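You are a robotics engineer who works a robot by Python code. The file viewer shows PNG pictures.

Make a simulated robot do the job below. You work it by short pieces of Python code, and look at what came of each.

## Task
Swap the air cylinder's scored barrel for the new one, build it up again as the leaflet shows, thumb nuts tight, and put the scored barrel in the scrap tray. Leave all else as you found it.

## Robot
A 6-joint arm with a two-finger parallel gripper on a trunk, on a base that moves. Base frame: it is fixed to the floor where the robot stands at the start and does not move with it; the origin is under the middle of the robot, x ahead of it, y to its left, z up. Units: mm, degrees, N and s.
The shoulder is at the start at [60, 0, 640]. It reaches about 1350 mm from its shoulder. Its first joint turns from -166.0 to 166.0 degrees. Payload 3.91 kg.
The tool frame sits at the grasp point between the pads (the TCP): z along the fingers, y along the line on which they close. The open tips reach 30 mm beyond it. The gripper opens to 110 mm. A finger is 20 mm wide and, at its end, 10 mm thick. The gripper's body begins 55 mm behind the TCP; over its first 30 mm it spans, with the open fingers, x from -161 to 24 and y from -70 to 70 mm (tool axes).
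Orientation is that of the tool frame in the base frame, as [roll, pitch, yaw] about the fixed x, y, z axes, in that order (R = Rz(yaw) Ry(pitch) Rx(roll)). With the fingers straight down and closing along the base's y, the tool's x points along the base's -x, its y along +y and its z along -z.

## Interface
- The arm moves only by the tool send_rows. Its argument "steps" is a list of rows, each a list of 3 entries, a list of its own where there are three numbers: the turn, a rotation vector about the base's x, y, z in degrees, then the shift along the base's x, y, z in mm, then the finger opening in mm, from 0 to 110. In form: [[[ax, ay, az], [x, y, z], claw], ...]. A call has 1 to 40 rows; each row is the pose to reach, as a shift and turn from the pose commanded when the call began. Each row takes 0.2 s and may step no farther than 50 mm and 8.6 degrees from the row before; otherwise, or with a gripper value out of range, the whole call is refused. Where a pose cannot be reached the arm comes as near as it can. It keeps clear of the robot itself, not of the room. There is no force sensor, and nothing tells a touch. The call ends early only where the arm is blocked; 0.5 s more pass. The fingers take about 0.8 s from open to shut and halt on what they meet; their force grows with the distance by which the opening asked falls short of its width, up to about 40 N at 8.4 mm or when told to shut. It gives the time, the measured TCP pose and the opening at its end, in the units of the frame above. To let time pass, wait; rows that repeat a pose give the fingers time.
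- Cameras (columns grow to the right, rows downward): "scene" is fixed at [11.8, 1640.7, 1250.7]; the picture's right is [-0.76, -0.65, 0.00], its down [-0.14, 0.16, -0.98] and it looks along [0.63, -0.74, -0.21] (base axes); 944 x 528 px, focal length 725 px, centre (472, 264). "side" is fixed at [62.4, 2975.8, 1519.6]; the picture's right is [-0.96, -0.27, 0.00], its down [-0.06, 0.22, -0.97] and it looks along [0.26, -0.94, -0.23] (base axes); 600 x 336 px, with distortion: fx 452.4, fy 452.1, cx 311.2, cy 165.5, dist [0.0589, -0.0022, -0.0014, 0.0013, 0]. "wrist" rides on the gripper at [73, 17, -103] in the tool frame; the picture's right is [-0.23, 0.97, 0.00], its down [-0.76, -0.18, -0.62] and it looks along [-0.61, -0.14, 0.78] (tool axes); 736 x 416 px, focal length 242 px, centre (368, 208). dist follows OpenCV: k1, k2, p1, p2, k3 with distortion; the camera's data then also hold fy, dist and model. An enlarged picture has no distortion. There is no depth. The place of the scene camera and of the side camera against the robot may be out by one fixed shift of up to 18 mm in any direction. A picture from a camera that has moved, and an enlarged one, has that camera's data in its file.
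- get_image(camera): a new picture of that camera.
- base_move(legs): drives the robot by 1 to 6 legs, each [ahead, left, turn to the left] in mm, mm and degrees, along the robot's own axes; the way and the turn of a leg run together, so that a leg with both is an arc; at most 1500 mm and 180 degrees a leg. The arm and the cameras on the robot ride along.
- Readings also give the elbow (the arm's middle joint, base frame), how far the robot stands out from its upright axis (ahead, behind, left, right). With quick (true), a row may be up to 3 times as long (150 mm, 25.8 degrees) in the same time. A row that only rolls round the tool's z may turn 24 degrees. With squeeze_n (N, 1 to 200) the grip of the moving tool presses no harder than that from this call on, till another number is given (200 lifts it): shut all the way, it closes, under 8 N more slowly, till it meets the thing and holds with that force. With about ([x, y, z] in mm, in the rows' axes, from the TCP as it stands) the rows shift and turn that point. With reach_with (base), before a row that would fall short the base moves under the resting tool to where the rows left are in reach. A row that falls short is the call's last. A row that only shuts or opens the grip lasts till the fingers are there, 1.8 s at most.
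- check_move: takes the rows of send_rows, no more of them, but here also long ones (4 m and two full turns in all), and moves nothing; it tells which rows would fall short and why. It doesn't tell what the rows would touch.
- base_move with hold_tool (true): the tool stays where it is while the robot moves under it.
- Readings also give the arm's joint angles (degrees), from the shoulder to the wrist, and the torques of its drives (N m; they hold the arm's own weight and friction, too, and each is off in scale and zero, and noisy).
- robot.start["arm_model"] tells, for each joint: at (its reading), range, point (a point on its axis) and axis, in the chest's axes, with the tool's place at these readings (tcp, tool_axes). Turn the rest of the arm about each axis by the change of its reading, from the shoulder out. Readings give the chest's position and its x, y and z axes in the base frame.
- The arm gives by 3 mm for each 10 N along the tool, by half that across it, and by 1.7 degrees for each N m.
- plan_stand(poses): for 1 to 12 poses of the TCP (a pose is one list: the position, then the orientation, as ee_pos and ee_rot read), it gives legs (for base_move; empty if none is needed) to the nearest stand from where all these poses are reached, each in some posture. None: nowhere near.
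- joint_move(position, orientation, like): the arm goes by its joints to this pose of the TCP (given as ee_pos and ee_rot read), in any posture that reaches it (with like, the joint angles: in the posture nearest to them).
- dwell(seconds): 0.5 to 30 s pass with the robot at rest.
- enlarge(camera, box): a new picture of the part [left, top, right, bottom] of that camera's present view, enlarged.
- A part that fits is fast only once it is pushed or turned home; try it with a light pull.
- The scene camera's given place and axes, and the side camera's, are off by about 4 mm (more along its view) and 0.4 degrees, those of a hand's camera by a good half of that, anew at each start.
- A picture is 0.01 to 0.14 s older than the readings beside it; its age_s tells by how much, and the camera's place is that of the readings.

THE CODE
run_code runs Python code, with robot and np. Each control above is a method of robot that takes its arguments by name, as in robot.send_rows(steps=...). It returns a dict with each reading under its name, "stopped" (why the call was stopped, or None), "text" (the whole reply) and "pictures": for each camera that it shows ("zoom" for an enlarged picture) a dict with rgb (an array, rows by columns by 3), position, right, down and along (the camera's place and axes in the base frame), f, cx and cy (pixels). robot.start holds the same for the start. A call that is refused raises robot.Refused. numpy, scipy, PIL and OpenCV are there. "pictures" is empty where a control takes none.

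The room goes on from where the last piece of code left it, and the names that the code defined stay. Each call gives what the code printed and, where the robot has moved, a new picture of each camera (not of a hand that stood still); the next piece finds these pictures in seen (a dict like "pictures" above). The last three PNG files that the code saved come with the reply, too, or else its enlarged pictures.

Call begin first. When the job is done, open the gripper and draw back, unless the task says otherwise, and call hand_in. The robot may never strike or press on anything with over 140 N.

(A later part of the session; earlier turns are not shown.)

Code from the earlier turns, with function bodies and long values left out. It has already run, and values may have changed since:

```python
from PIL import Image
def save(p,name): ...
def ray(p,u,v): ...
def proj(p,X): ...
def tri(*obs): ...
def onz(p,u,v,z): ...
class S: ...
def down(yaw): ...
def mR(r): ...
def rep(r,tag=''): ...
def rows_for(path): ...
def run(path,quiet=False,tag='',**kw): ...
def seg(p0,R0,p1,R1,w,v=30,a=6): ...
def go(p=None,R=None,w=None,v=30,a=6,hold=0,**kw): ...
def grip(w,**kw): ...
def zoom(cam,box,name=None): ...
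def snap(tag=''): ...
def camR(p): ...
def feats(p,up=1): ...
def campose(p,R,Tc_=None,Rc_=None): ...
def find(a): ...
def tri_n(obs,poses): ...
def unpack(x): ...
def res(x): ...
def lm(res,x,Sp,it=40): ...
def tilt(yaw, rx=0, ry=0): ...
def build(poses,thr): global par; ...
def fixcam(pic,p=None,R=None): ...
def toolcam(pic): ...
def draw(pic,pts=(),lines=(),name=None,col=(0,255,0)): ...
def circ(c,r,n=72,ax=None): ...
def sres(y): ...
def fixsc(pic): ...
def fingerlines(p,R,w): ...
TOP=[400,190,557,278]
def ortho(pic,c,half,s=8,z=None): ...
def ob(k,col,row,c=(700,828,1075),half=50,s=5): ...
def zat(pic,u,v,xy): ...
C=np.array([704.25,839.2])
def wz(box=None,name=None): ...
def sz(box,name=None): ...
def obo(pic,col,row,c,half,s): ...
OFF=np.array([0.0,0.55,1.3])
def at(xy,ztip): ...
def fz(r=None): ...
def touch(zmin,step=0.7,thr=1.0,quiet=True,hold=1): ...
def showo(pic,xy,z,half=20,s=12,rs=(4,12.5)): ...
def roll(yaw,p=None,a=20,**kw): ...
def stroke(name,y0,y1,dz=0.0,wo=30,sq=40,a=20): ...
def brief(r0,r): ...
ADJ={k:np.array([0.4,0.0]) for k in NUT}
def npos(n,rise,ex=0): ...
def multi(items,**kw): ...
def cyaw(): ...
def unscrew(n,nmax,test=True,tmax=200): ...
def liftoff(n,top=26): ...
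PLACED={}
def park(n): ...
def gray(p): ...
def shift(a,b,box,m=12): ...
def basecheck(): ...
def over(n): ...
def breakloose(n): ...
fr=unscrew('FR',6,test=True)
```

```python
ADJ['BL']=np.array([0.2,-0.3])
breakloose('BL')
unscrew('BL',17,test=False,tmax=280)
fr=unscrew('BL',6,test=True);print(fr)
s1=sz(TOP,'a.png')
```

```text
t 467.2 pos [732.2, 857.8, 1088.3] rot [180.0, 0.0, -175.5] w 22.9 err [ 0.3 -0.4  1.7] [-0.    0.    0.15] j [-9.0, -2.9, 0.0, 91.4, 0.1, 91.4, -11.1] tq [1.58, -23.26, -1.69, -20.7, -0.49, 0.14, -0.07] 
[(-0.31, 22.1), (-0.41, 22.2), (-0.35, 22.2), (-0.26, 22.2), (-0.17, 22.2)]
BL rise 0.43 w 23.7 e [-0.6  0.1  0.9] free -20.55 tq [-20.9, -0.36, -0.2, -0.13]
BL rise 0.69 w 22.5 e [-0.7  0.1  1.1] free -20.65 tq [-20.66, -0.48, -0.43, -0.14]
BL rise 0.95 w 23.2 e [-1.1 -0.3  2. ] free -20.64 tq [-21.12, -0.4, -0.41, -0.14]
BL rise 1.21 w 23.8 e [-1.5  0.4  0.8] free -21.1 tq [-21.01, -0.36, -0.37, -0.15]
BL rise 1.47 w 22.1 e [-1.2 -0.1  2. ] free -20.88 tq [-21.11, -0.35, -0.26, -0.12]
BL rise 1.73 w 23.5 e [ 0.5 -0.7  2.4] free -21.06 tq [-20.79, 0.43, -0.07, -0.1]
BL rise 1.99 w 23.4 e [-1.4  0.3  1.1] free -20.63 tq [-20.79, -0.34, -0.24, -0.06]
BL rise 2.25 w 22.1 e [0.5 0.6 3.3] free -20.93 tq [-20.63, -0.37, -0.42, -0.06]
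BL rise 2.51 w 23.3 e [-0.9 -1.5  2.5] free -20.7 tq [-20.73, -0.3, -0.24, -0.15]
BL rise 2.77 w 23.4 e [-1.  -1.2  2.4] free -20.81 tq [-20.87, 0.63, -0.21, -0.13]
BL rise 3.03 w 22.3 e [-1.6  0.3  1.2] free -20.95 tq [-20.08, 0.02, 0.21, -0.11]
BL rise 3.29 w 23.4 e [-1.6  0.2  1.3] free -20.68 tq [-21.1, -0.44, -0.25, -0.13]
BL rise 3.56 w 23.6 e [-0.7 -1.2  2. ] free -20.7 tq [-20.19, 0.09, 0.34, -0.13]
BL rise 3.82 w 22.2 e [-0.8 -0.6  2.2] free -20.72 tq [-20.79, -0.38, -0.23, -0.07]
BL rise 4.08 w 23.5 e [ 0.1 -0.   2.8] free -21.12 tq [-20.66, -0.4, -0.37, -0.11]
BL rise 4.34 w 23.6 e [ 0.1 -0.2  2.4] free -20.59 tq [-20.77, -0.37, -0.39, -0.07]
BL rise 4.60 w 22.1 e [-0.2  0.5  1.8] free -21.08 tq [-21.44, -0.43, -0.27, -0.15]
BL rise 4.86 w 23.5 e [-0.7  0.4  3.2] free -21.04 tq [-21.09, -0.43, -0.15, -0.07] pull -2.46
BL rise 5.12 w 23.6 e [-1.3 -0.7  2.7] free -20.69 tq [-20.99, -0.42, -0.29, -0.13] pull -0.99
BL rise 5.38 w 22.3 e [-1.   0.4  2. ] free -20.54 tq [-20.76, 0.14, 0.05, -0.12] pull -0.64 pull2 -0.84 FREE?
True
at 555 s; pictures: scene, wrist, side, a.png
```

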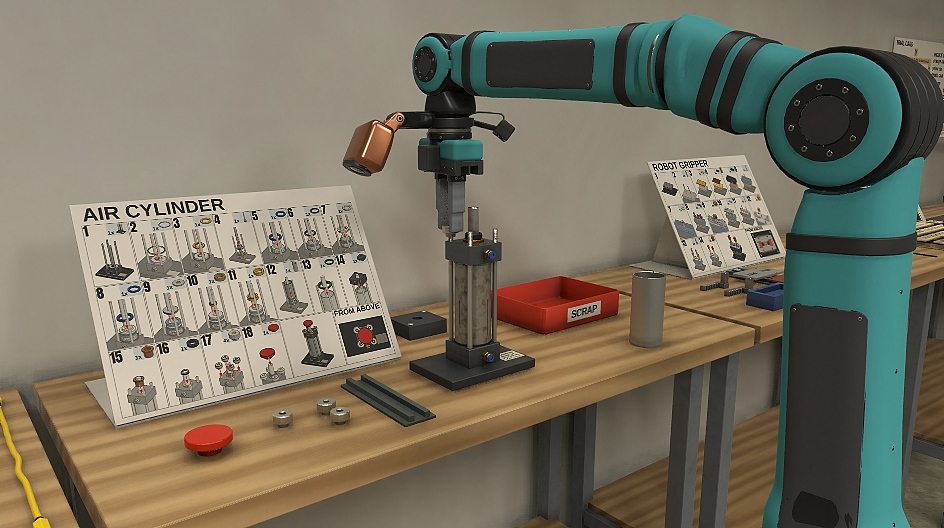

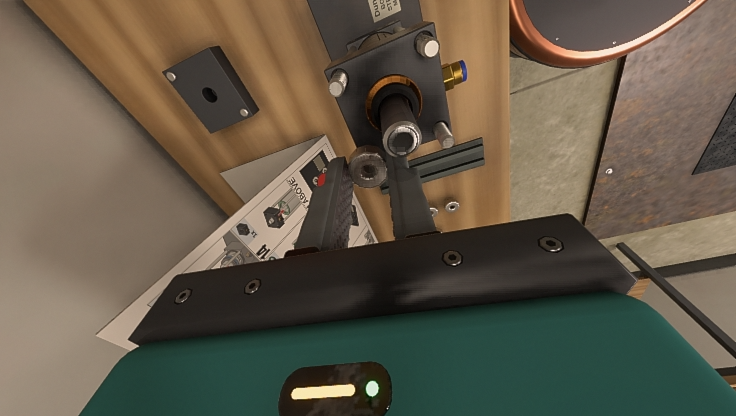

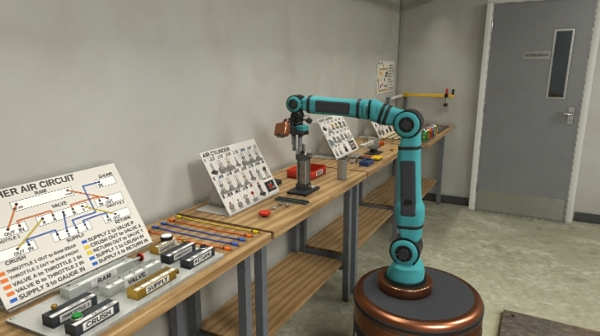

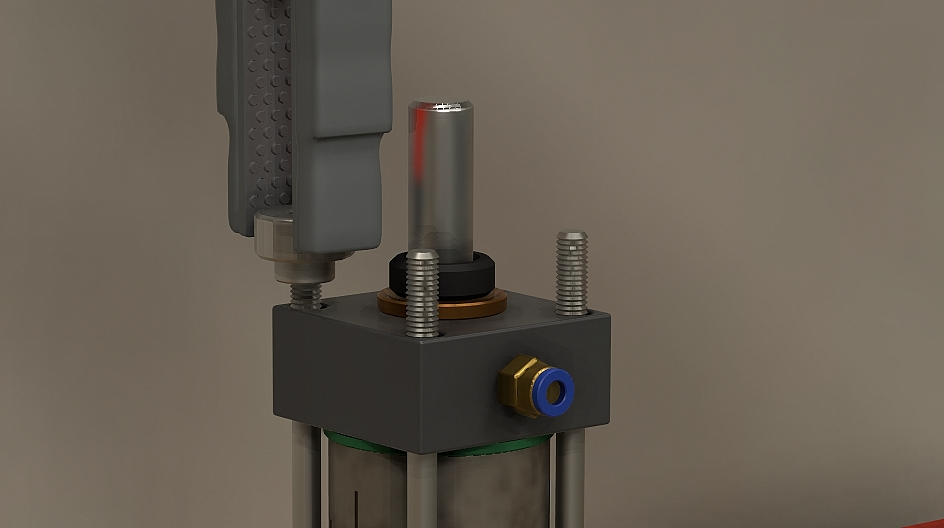

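```python
if liftoff('BL') and 20<S.last['width']<25:
    print(park('BL'))
    basecheck()
    go([S.p[0],S.p[1],1160],v=45,quiet=True)
    go(at(C,1125),169.35,w=40,v=40,quiet=True)
    go(at(C,1106),v=15,hold=1)
    w1=wz([290,70,450,160],'a.png');s1=sz(TOP,'b.png');loose_top=s1
    Image.fromarray(draw(s1,lines=fingerlines(S.p-OFF,S.R,40))).save('b.png')
```

```text
[(4.3, -21.37, 0.03), (6, -21.03, 0.17), (8, -21.2, 0.11), (11, -21.1, 0.16), (15, -21.14, 0.18), (20, -20.94, 0.13), (26, -21.0, 0.16)]
touch [(np.float64(888.8), 890.3, -20.95), (np.float64(888.1), 889.7, -20.49), (np.float64(887.4), 889.3, -20.57), (np.float64(886.7), 889.0, -20.57), (np.float64(886.0), 889.0, -19.1)]
True
base shift px [(0.91, 0.24, 0.99), (1.87, 0.16, 0.98), (0.86, -0.17, 0.99), (0.69, -0.07, 0.95), (1.24, 0.16, 0.97)]
 t 578.0 pos [704.4, 838.7, 1139.4] rot [180.0, 0.0, 169.2] w 39.9 err [ 0.1 -1.   2.1] [ 0.    0.   -0.15] j [-6.8, -4.5, 0.0, 87.7, 0.0, 96.8, 2.0] tq [0.49, -21.7, -1.77, -20.44, -0.08, -0.11, -0.09]
at 578 s; pictures: scene, wrist, side, a.png, b.png
```

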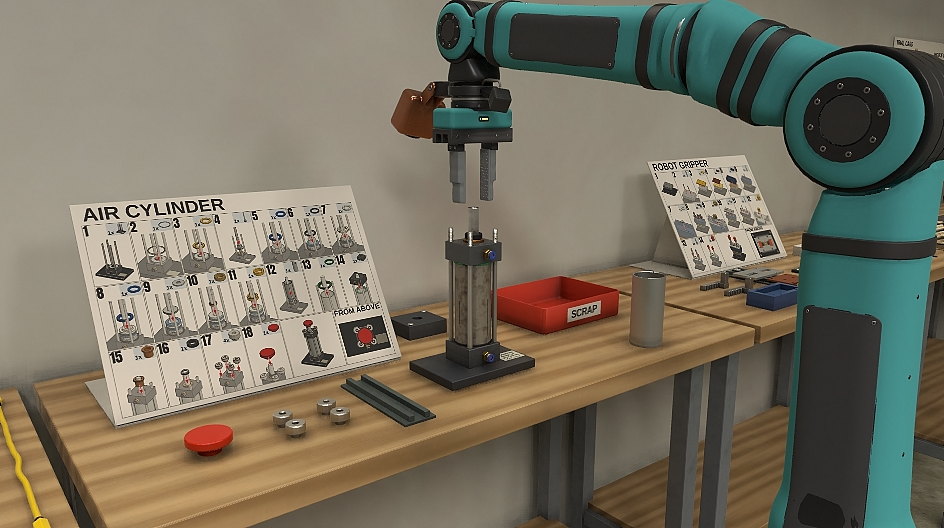

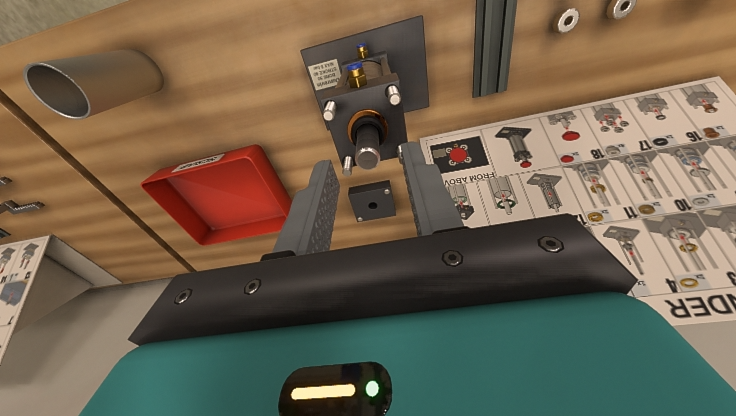

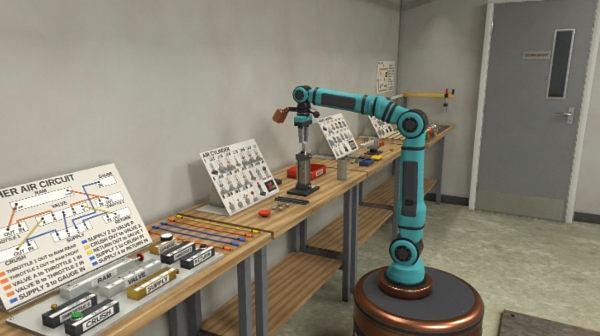

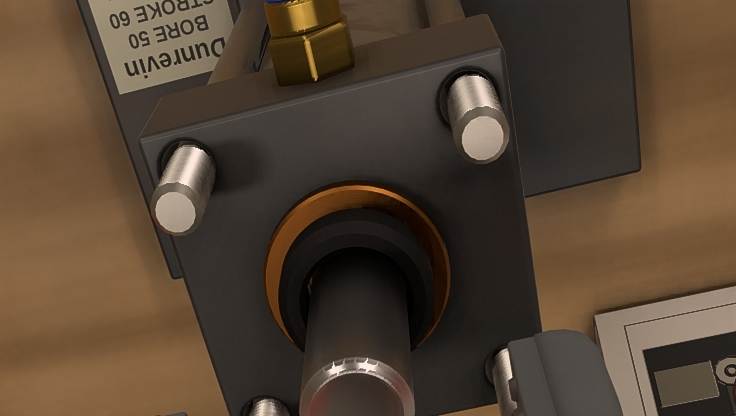

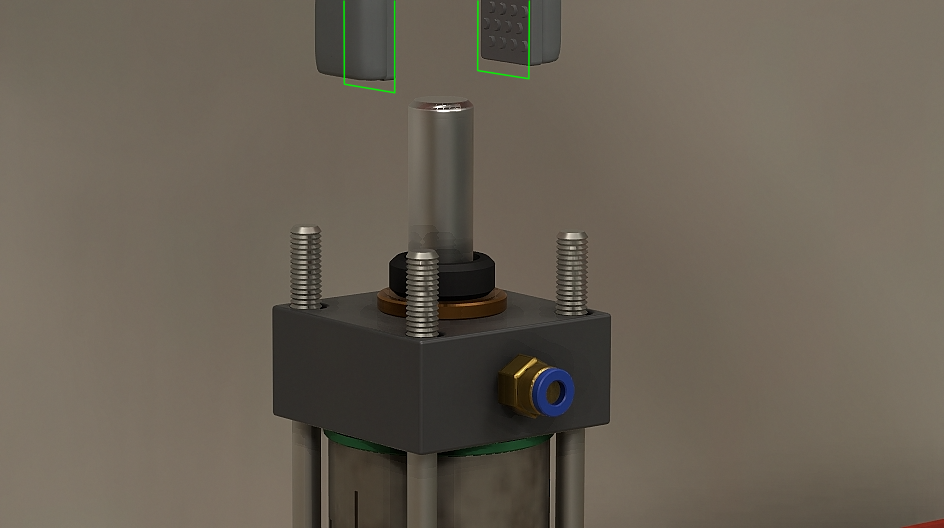

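```python
import matplotlib; matplotlib.use('Agg')
import matplotlib.pyplot as plt
E=np.array([np.r_[r['time'],np.array(r['ee_pos'])-p,r['width'],(mR(r)*R.inv()).as_rotvec(degrees=True)] for p,R,r in S.log])
fig,ax=plt.subplots(6,1,figsize=(14,11))
for k in range(3):
    ax[k].plot(E[:,0],E[:,1+k],'.');ax[k].grid();ax[3+k].plot(E[:,0],E[:,5+k],'.');ax[3+k].grid()
plt.tight_layout();plt.savefig('a.png')
print(S.last['text'])
```

```text
Traceback (most recent call last):
  File "code43", line 2, in <module>
    import matplotlib; matplotlib.use('Agg')
    ^^^^^^^^^^^^^^^^^
ModuleNotFoundError: No module named 'matplotlib'
at 578 s; pictures: none, as the robot has not moved
```

```python
E=np.array([np.r_[r['time'],np.array(r['ee_pos'])-p,r['width'],(mR(r)*R.inv()).as_rotvec(degrees=True)] for p,R,r in S.log])
for t in range(10,590,20):
    m=(E[:,0]>=t)&(E[:,0]<t+20)&(E[:,4]>26)
    if m.sum(): print(t,m.sum(),E[m,1:4].mean(0).round(2),E[m,1:4].std(0).round(2),E[m,5:].mean(0).round(2))
print(S.last['text'])
```

```text
10 8 [-0.56 -1.41 -1.23] [0.61 0.89 0.65] [ 0.06  0.27 -0.1 ]
30 12 [-0.06 -0.47 -1.02] [0.59 0.6  0.59] [-0.1   0.05 -0.05]
50 13 [-0.32 -0.22 -1.63] [0.76 0.54 0.59] [0.01 0.12 0.  ]
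70 14 [-0.62 -0.44 -0.92] [0.72 0.6  0.78] [-0.01  0.02 -0.02]
90 16 [-0.67 -0.44 -1.4 ] [0.6  0.67 1.27] [-0.13  0.11  0.11]
110 19 [-0.71  0.25 -0.79] [0.72 0.94 0.72] [-0.09  0.14  0.14]
130 9 [-0.35 -0.38 -0.74] [0.55 0.22 0.81] [ 0.05  0.06 -0.12]
150 10 [-0.29 -0.87 -0.64] [0.73 0.75 0.49] [ 0.03  0.08 -0.08]
170 9 [-0.33 -0.29 -0.5 ] [0.32 0.48 0.6 ] [ 0.11  0.05 -0.09]
190 9 [-0.7  -0.79 -0.25] [0.63 0.51 0.57] [ 0.1  -0.07 -0.08]
210 6 [-1.05 -0.72 -0.01] [0.64 0.6  0.52] [ 0.12  0.04 -0.07]
230 8 [-0.44 -0.07  0.18] [0.74 0.9  0.69] [0.13 0.08 0.02]
250 8 [-0.73 -1.14  0.16] [0.66 0.26 0.46] [-0.13  0.08 -0.18]
270 10 [-0.4  -0.48 -0.28] [0.54 0.64 0.39] [-0.   -0.02 -0.17]
290 10 [-0.48 -0.35  0.1 ] [0.3  0.53 0.57] [ 0.05  0.05 -0.1 ]
310 10 [-0.6  -1.12  0.55] [0.61 0.97 0.67] [ 0.07 -0.08 -0.2 ]
330 2 [-0.05 -0.41  0.48] [1.05 0.8  0.5 ] [ 0.1  -0.01 -0.1 ]
350 10 [-0.42 -0.1   0.49] [0.88 0.75 0.67] [ 0.1  -0.07 -0.17]
370 10 [-0.77 -1.15  0.68] [0.61 0.52 0.44] [-0.02  0.14 -0.13]
390 10 [-0.49 -0.89  1.03] [0.69 0.54 0.71] [ 0.14  0.15 -0.11]
410 10 [-0.54 -0.86  1.19] [0.77 0.41 0.55] [ 0.1   0.11 -0.08]
430 6 [-0.2  -0.75  1.49] [0.58 0.38 0.35] [ 0.19  0.12 -0.05]
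450 8 [-0.58 -0.85  1.14] [0.67 1.09 0.27] [ 0.05  0.06 -0.09]
470 8 [-0.34 -0.28  1.33] [0.51 0.51 0.6 ] [ 0.13  0.16 -0.08]
490 10 [-0.59 -0.51  1.47] [0.98 0.86 0.9 ] [ 0.11  0.27 -0.16]
510 10 [-0.8  -0.57  1.95] [0.48 0.61 0.45] [-0.02  0.07 -0.11]
530 10 [-0.02 -0.52  2.16] [0.48 0.34 0.48] [ 0.1   0.09 -0.1 ]
550 2 [-0.84 -1.1   1.58] [0.45 0.8  0.5 ] [-0.05  0.   -0.15]
570 6 [-0.77 -0.88  1.27] [0.66 0.73 1.09] [-0.02 -0.01 -0.15]
time: 578.0
ee_pos: [704.4, 838.7, 1139.4]
ee_rot: [180.0, 0.0, 169.2]
width: 39.9
joint angles: [-6.8, -4.5, 0.0, 87.7, 0.0, 96.8, 2.0]
joint torques: [0.49, -21.7, -1.77, -20.44, -0.08, -0.11, -0.09]
elbow: [167.2, 924.1, 1233.5]
joints allow a turn about the tool's z of: [170.0, -170.0]
robot x, y, heading: [114.2, 935.4, -15.7]
stands out: [760.0, 305.0, 305.0, 305.0]
chest position: [171.9, 922.0, 640.0]
chest axes: [[0.9633, -0.2683, -0.0026], [0.2683, 0.9633, -0.0002], [0.0026, -0.0005, 1.0]]
at 578 s; pictures: none, as the robot has not moved
```

```python
def upd(n=25):
    e=np.array([np.array(r['ee_pos'])-p for p,R,r in S.log if r['width']>26 and abs(r['width']-0)>1][-n:])
    OFF[2]=-np.median(e[:,2]);print('OFF',OFF.round(2),'mean err',e.mean(0).round(2))
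OFF[:]=[0.5,0.6,-1.9]
C=np.array([704.25-0.25,839.2-0.2])
go(at(C,1080),v=10,quiet=True)
go(at(C,1054.8),v=6,hold=1)
s0=sz(TOP)
r=grip(0,squeeze_n=15)
s1=sz(TOP)
p0=S.p.copy();out=[]
for dz in (1.5,3,6,10):
    r=go(p0+[0,0,dz],v=2,quiet=True);out.append(fz(r))
print(out)
s2=sz(TOP)
Image.fromarray(np.hstack([s['rgb'][:,240:660] for s in (s0,s1,s2)])).save('a.png')
```

```text
t 580.4 pos [703.9, 839.1, 1085.8] rot [180.0, 0.0, 169.2] w 39.9 err [-0.6 -0.5  2.9] [ 0.    0.   -0.15] j [-6.8, -5.3, 0.0, 94.1, 0.0, 91.1, 2.0] tq [1.33, -20.01, -1.75, -21.07, -0.08, -0.1, -0.14] 
 t 582.4 pos [703.8, 839.8, 1084.7] rot [179.9, -0.2, 169.1] w 25.2 err [-0.7  0.2  1.8] [ 0.14  0.18 -0.25] j [-6.7, -5.2, 0.0, 94.1, 0.1, 91.1, 1.9] tq [1.02, -21.59, -1.72, -20.51, -0.14, -0.13, -0.1] 
[-20.76, -21.26, -21.15, -21.08]
at 586 s; pictures: scene, wrist, side, a.png
```

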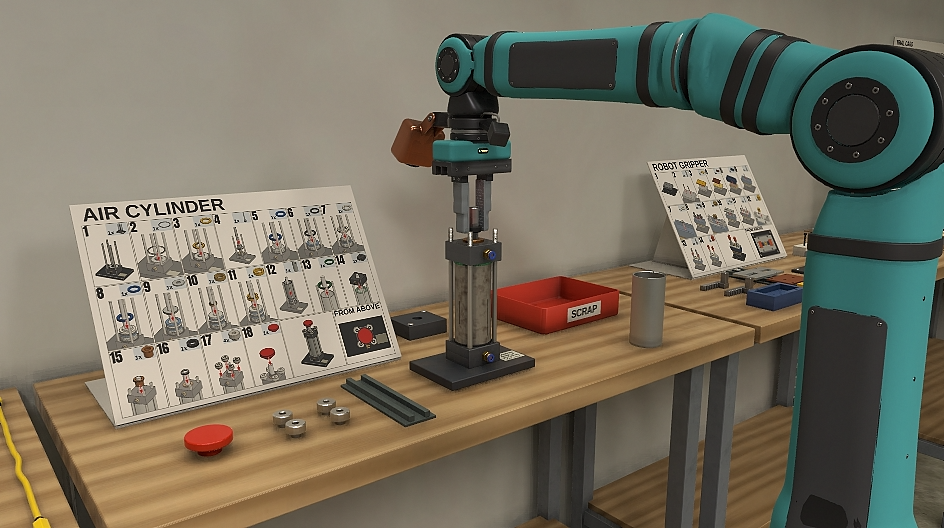

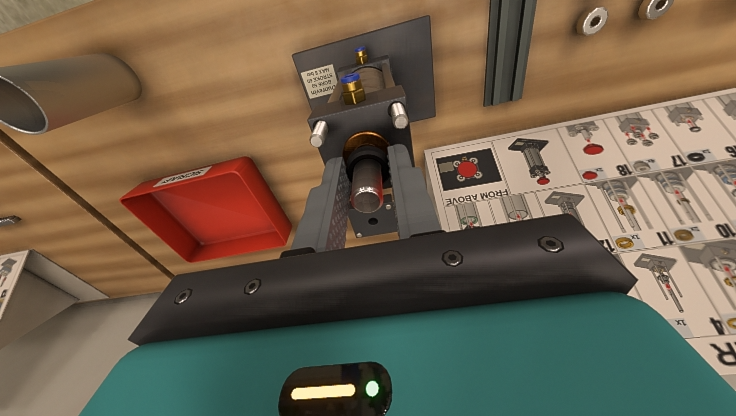

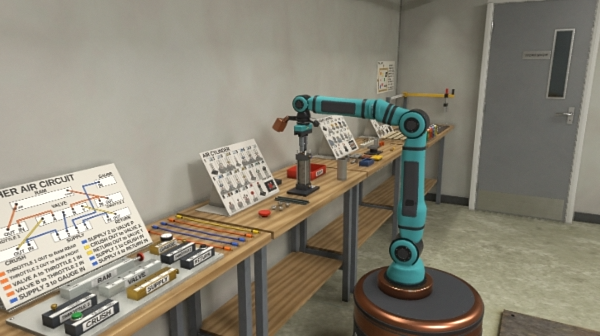

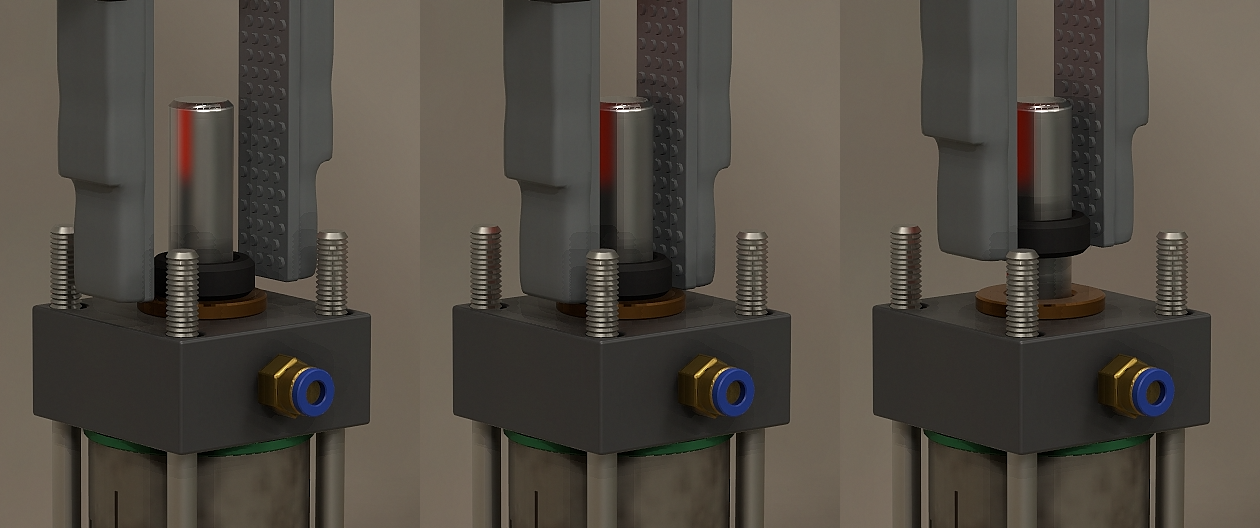

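```python
PICK={'wiper':(p0.copy(),S.R)}
go(p0+[0,0,56],v=5,quiet=True)
inhand={'wiper':wz([300,130,440,209],'b.png')}
def setdown(name,xy,zexp,wopen,yaw=169.35,zsafe=1150,thr=0.8):
    go([S.p[0],S.p[1],max(zsafe,S.p[2])],v=25,quiet=True)
    go([*xy,S.p[2]],yaw,v=40,a=8,quiet=True)
    go([*xy,zexp+16],v=40,quiet=True)
    go([*xy,zexp+4],v=4,quiet=True)
    if not touch(zexp-4,thr=thr): return False
    go(S.p+[0,0,0.5],quiet=True);PLACED[name]=(S.p.copy(),S.R,OFF.copy())
    grip(wopen,quiet=True);go(S.p+[0,0,20],v=7,quiet=True);go(S.p+[0,0,20],v=20,quiet=True)
    return True
print(setdown('wiper',(688,690),879,40))
b=sz([480,290,680,402],'a.png')
```

```text
touch [(np.float64(882.3), 884.2, -20.28), (np.float64(881.6), 884.2, -20.66), (np.float64(880.9), 883.2, -20.14), (np.float64(880.2), 881.7, -20.16), (np.float64(879.5), 881.6, -20.45), (np.float64(878.8), 880.9, -20.29), (np.float64(878.1), 880.5, -19.42)]
True
at 600 s; pictures: scene, wrist, side, b.png, a.png
```

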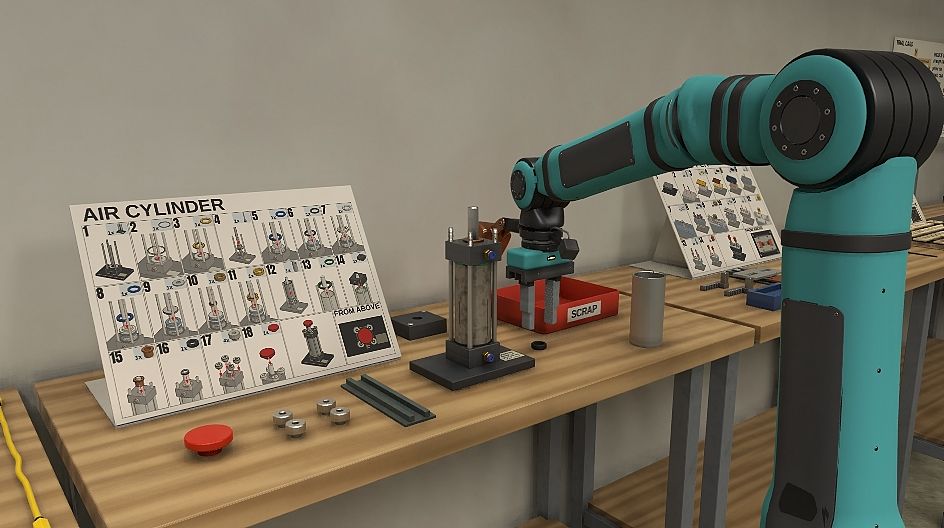

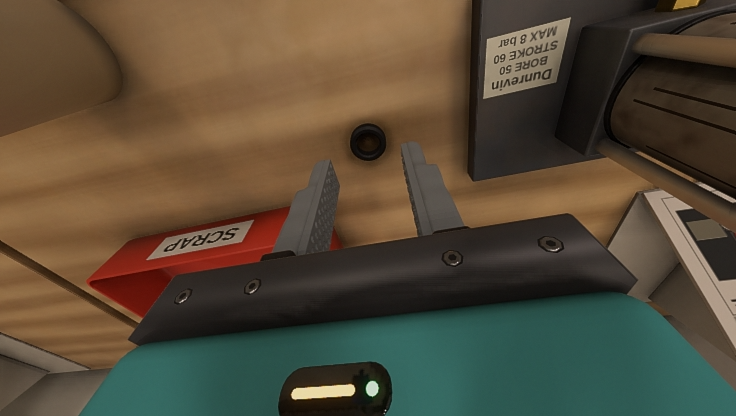

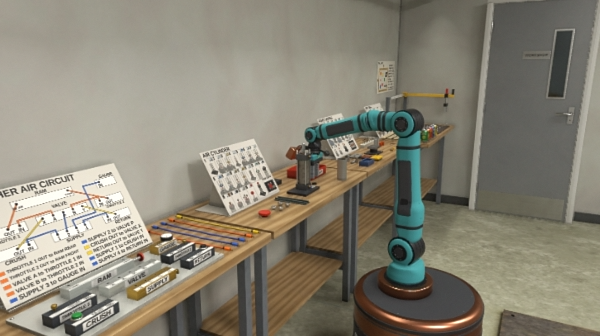

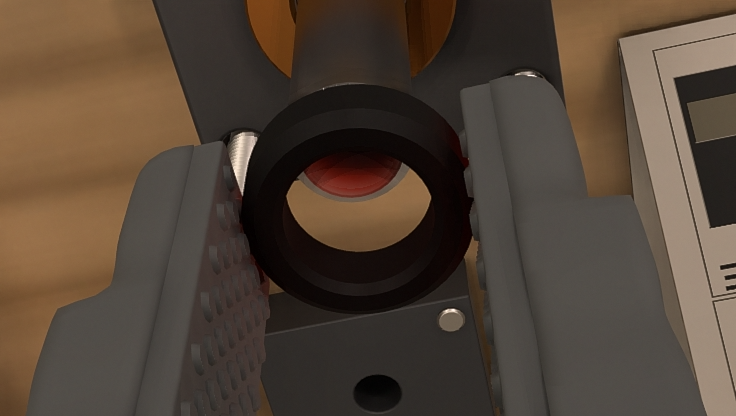

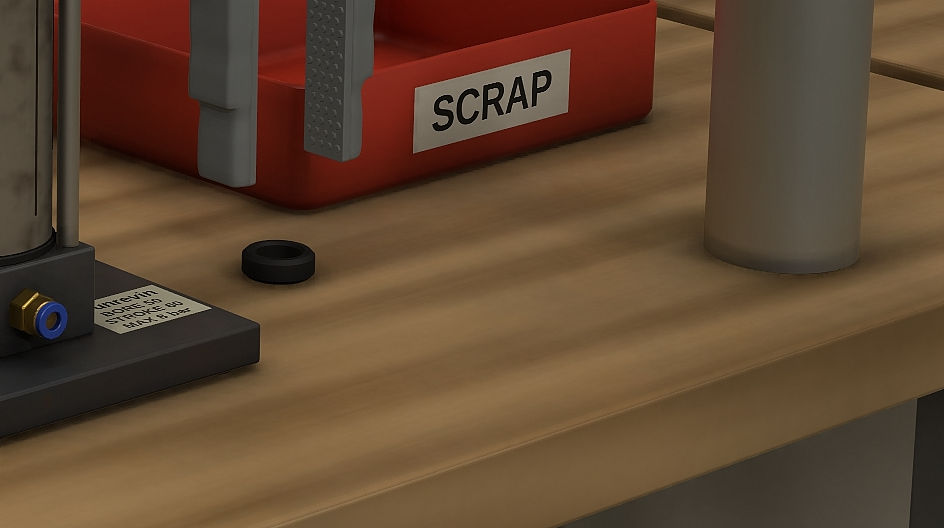

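```python
OFF[2]=-2.1
go([S.p[0],S.p[1],1150],v=45,quiet=True)
go(at(C,1120),169.35,w=41,v=40,quiet=True)
go(at(C,1062),v=15,quiet=True)
go(at(C,1053.5),v=4,quiet=True)
touch(at(C,1047.5)[2],step=0.5,thr=0.9)
s0=sz(TOP)
go(S.p+[0,0,0.9],hold=1)
r=grip(0,squeeze_n=25)
s1=sz(TOP)
p0=S.p.copy();out=[]
for dz in (1.5,3,5,8):
    r=go(p0+[0,0,dz],v=2,quiet=True);out.append((fz(r),r['width']))
print(out)
s2=sz(TOP)
Image.fromarray(np.hstack([s['rgb'][:,240:660] for s in (s0,s1,s2)])).save('a.png')
```

```text
touch [(np.float64(1080.9), 1083.2, -21.03), (np.float64(1080.4), 1082.5, -20.86), (np.float64(1079.9), 1082.5, -21.03), (np.float64(1079.4), 1080.8, -20.75), (np.float64(1078.9), 1080.9, -21.04), (np.float64(1078.4), 1079.5, -20.8), (np.float64(1077.9), 1079.3, -21.27), (np.float64(1077.4), 1079.3, -20.63), (np.float64(1076.9), 1079.2, -19.82)]
 t 610.9 pos [703.5, 839.5, 1079.3] rot [-180.0, 0.0, 169.4] w 40.2 err [-1.  -0.1  1.5] [-0.    0.    0.05] j [-6.7, -5.3, 0.0, 94.7, 0.0, 90.5, 1.9] tq [1.02, -21.06, -1.65, -20.12, 0.07, -0.08, -0.13] 
 t 611.7 pos [703.6, 839.8, 1079.7] rot [-180.0, -0.1, 169.4] w 31.0 err [-0.9  0.2  1.9] [0.02 0.1  0.05] j [-6.8, -5.3, 0.0, 94.6, 0.0, 90.6, 2.0] tq [0.96, -21.27, -1.6, -19.99, 0.0, 0.1, -0.14] 
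[(-21.37, 31.0), (-21.61, 31.0), (-21.53, 31.0), (-21.45, 31.0)]
at 614 s; pictures: scene, wrist, side, a.png
```

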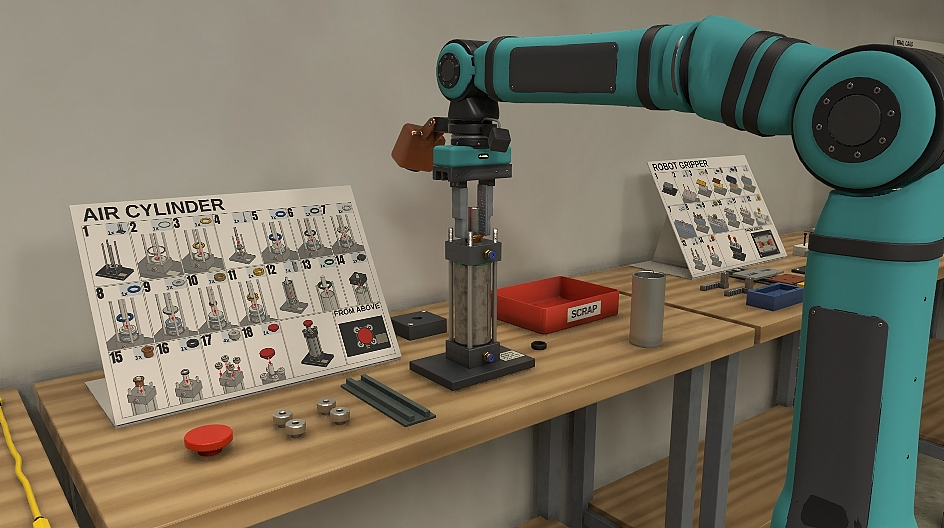

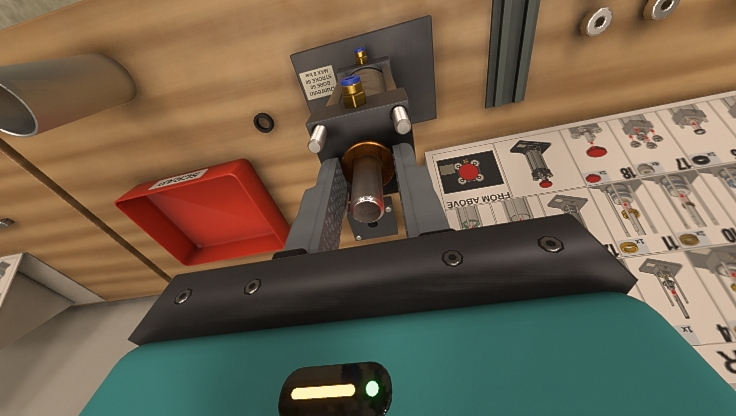

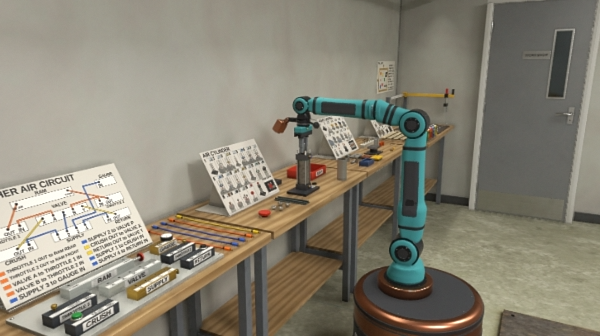

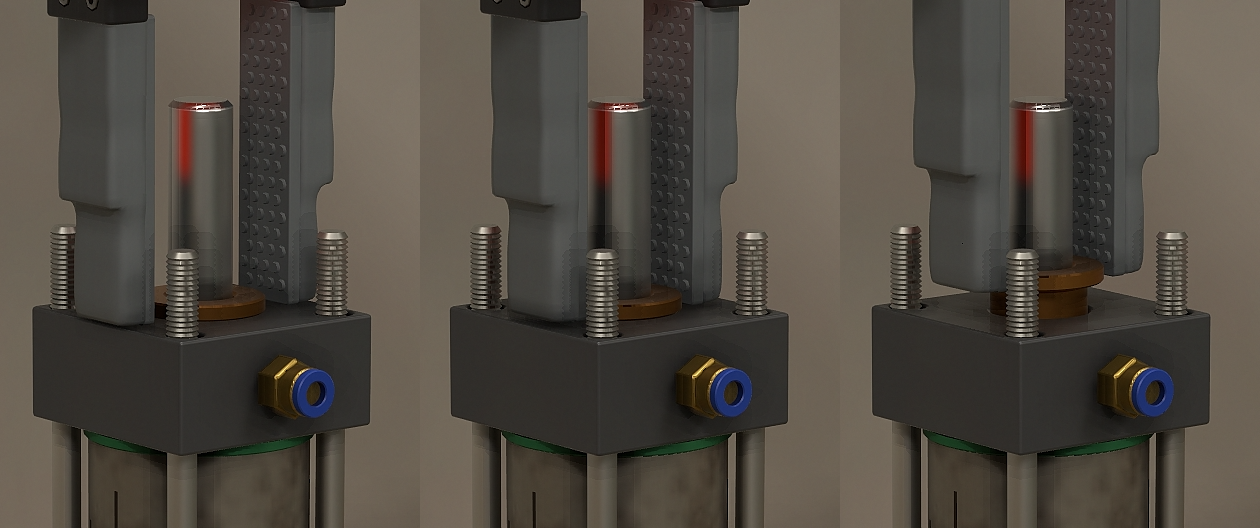

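```python
PICK['bush']=(p0.copy(),S.R);out=[]
for dz in (14,22,35,55,78):
    r=go(p0+[0,0,dz],v=4,quiet=True);out.append((fz(r),r['width']))
print(out)
s2=sz([400,165,557,253],'a.png');inhand['bush']=wz([300,130,440,209],'b.png');rep(S.last)
```

```text
[(-21.26, 31.0), (-21.08, 31.0), (-21.08, 31.0), (-21.04, 31.0), (-20.74, 31.0)]
 t 619.6 pos [703.4, 840.0, 1158.7] rot [-180.0, -0.1, 169.2] w 31.0 err [-1.1  0.4  2.9] [ 0.02  0.1  -0.15] j [-6.7, -4.1, 0.0, 85.2, 0.0, 98.8, 1.9] tq [0.82, -21.57, -1.55, -20.74, -0.08, 0.03, -0.09]
at 620 s; pictures: scene, wrist, side, a.png, b.png
```

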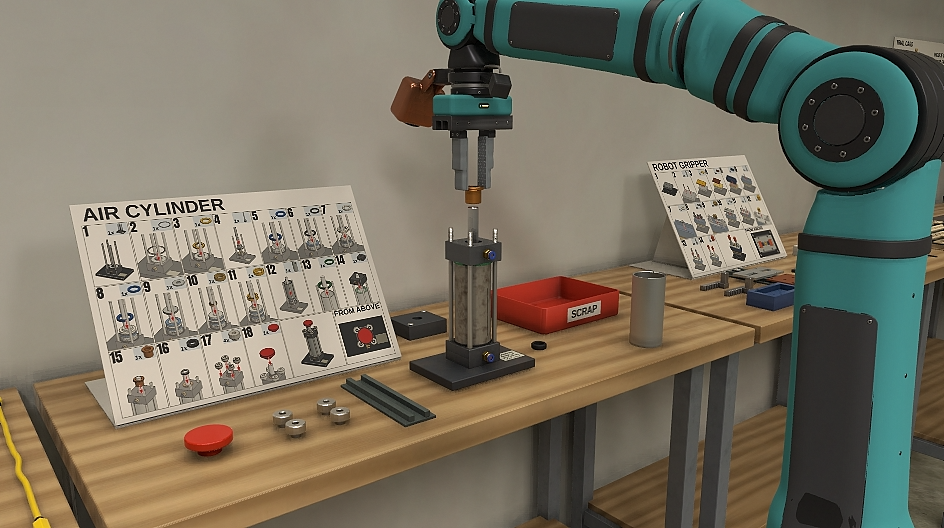

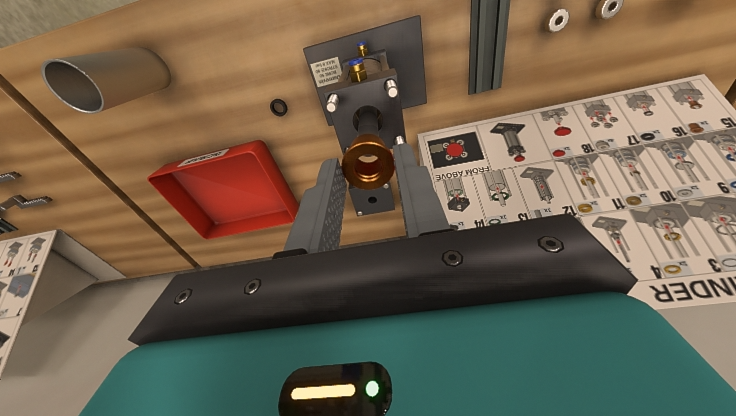

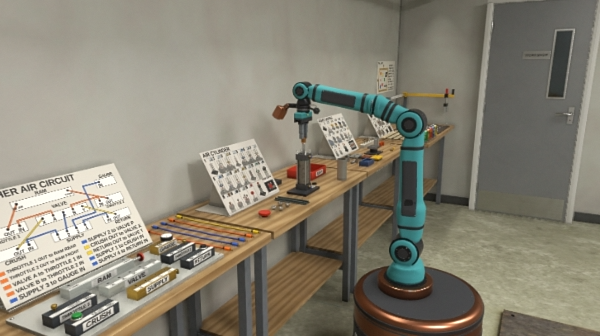

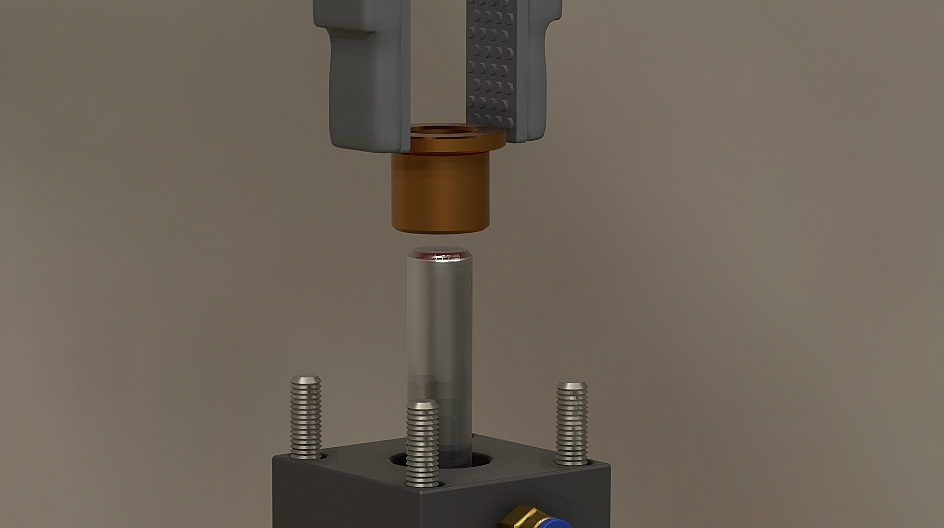

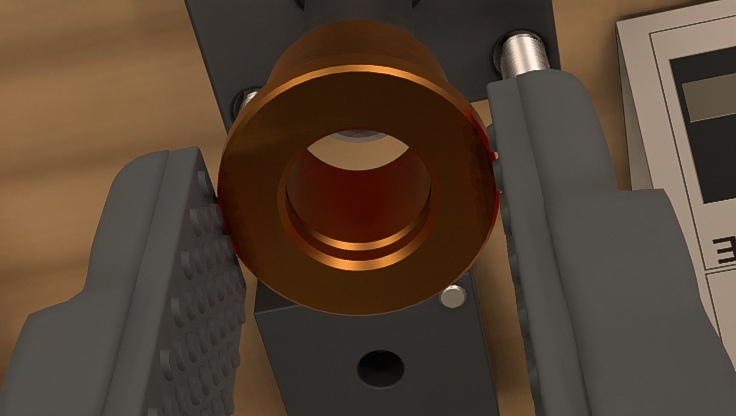

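```python
print(setdown('bush',(648,697),897,44,zsafe=1170))
b=sz([480,290,680,402],'b.png')
upd(12)
go([S.p[0],S.p[1],1150],v=45,quiet=True)
go(at(C,1120),169.35,w=72,v=40,quiet=True)
go(at(C,1075),v=15,quiet=True)
go(at(C,1030),v=10,hold=1)
s0=sz(TOP,'a.png');w0=wz([270,110,470,223],'c.png')
```

```text
touch [(np.float64(900.3), 903.0, -20.67), (np.float64(899.6), 901.4, -20.59), (np.float64(898.9), 901.1, -20.79), (np.float64(898.2), 900.7, -20.96), (np.float64(897.5), 900.3, -19.78)]
True
OFF [ 0.5   0.6  -2.35] mean err [ 0.1  -0.53  2.35]
 t 635.1 pos [703.0, 839.6, 1059.2] rot [179.9, -0.2, 169.2] w 72.2 err [-1.5  0.   1.6] [ 0.14  0.18 -0.15] j [-6.7, -5.4, 0.0, 96.8, 0.0, 88.7, 1.9] tq [0.55, -21.41, -1.96, -20.82, -0.09, -0.11, -0.09]
at 635 s; pictures: scene, wrist, side, b.png, a.png, c.png
```

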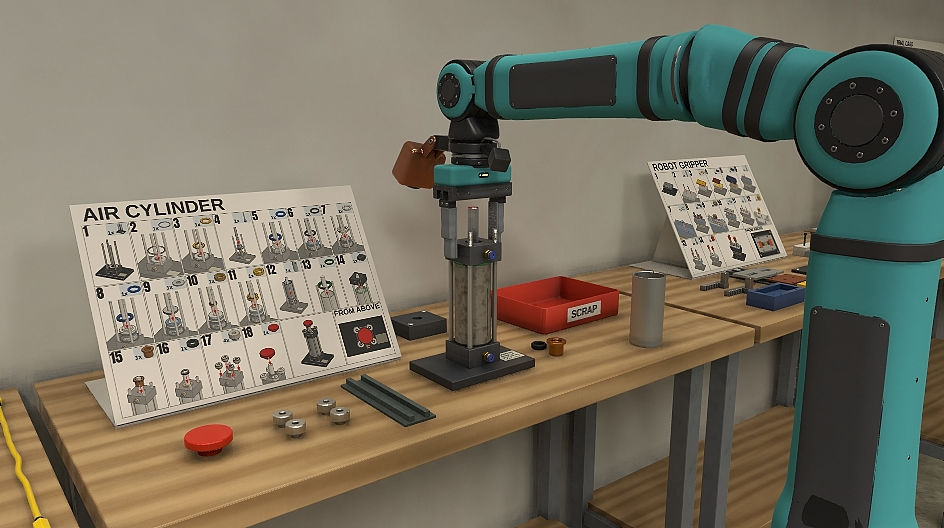

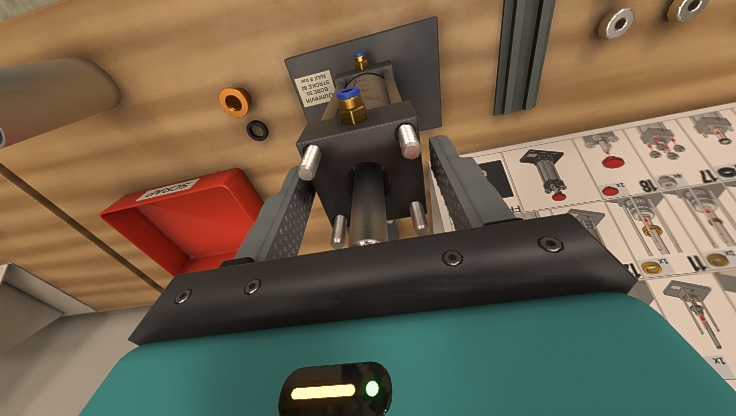

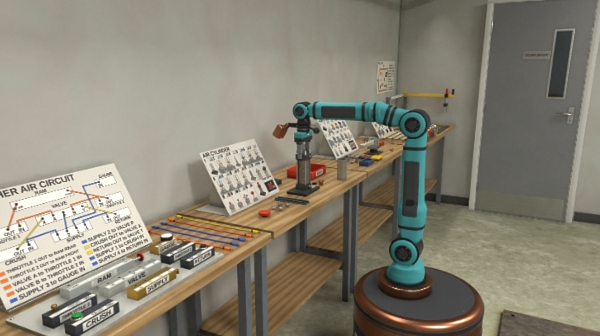

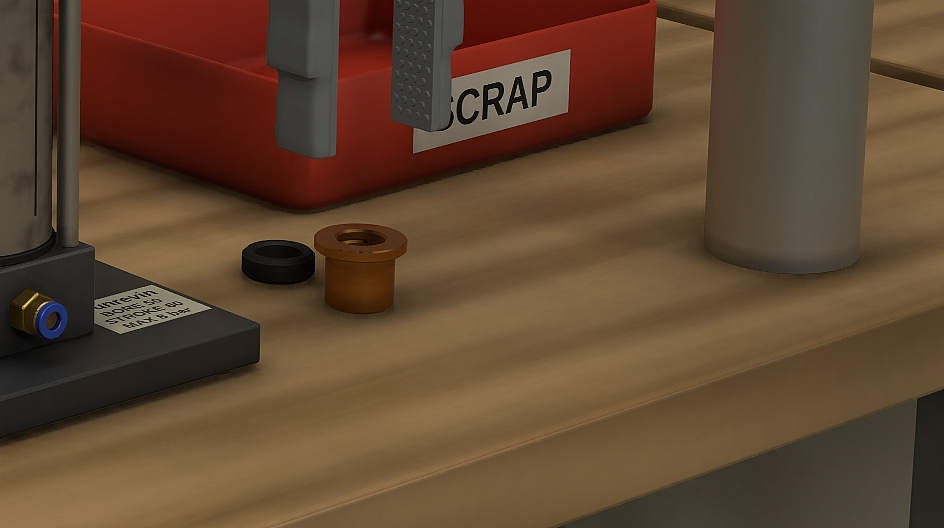

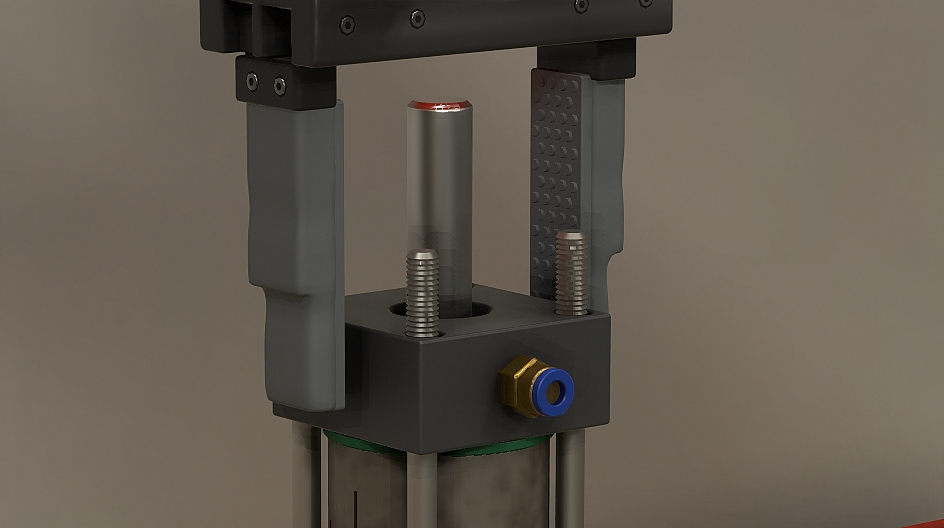

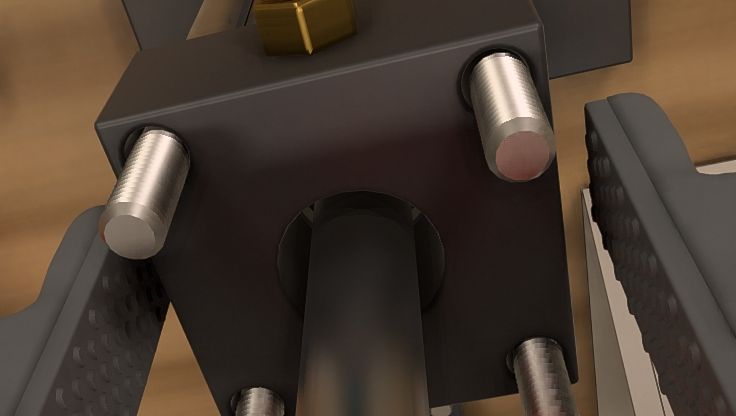

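```python
go(S.p+[0.4,-0.2,0],quiet=True)
r=grip(0,squeeze_n=40)
p0=S.p.copy();PICK['cap']=(p0.copy(),S.R,OFF.copy());out=[]
for dz in (1.5,3,6,10,16):
    r=go(p0+[0,0,dz],v=2,quiet=True);out.append((fz(r),r['width'],r['joint torques'][4:]))
    if fz(r)<-27: break
print(out)
s2=sz([400,205,557,293],'a.png')
```

```text
t 636.6 pos [704.4, 839.1, 1058.8] rot [-180.0, -0.3, 169.1] w 59.2 err [-0.5 -0.3  1.2] [ 0.06  0.29 -0.25] j [-6.8, -5.3, 0.0, 96.8, -0.1, 88.7, 2.0] tq [0.47, -20.7, -1.64, -20.6, 0.27, -0.12, -0.14] 
[(-22.31, 59.2, [-0.1, -0.07, -0.13]), (-22.34, 59.2, [-0.1, 0.04, -0.11]), (-22.47, 59.2, [-0.06, 0.03, -0.1]), (-22.35, 59.2, [-0.1, 0.04, -0.13]), (-22.44, 59.2, [-0.11, 0.06, -0.09])]
at 640 s; pictures: scene, wrist, side, a.png
```

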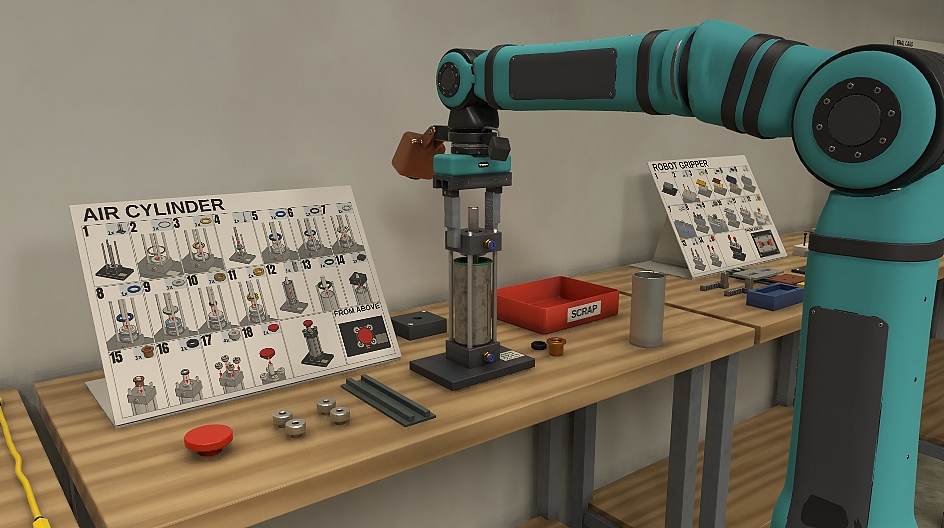

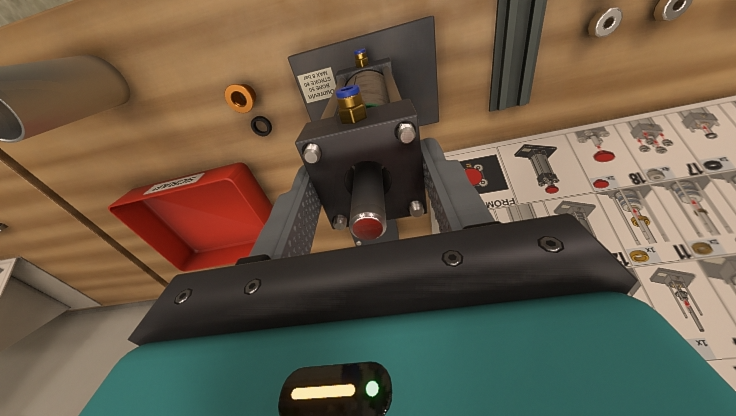

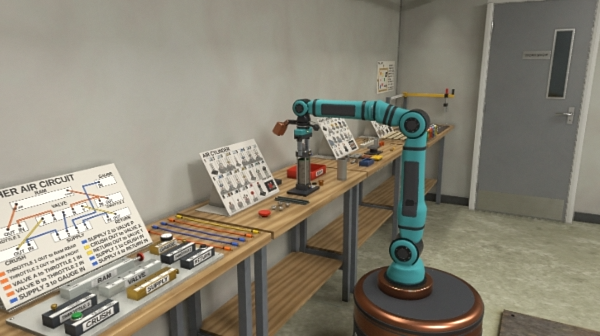

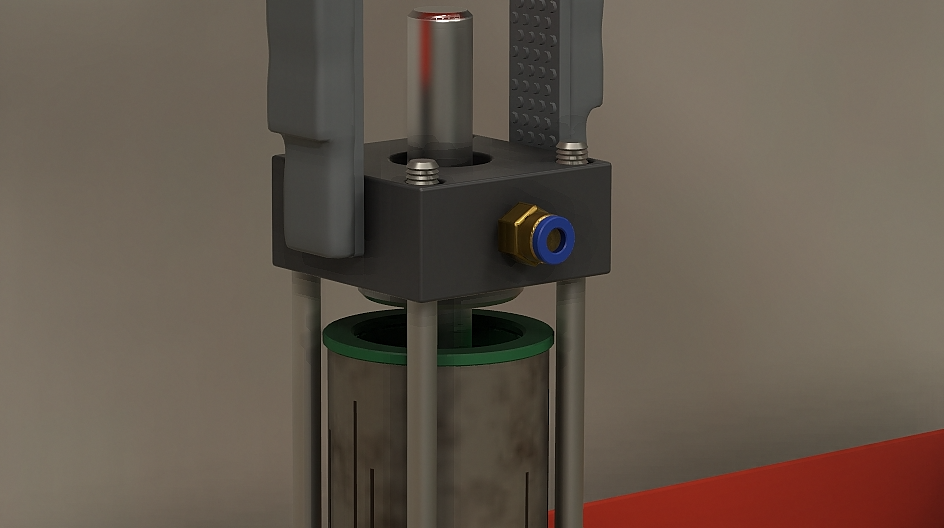

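```python
out=[];capref={}
for dz in (25,38,50):
    r=go(p0+[0,0,dz],v=3,quiet=True);out.append((fz(r),r['width'],r['joint torques'][4:]))
capref[50]=(sz(TOP),wz([270,110,470,223]),S.p.copy())
for dz in (70,92):
    r=go(p0+[0,0,dz],v=5,quiet=True);out.append((fz(r),r['width'],r['joint torques'][4:]))
print(out)
s2=sz([400,170,557,258],'a.png');s3=sz([400,205,557,293],'b.png');inhand['cap']=wz([270,110,470,223],'c.png')
```

```text
[(-22.19, 59.2, [-0.16, 0.03, -0.1]), (-21.7, 59.2, [-0.13, 0.06, -0.1]), (-22.17, 59.2, [-0.09, 0.03, -0.12]), (-22.19, 59.2, [-0.04, 0.05, -0.14]), (-21.67, 59.2, [-0.08, 0.01, -0.09])]
at 646 s; pictures: scene, wrist, side, a.png, b.png, c.png
```

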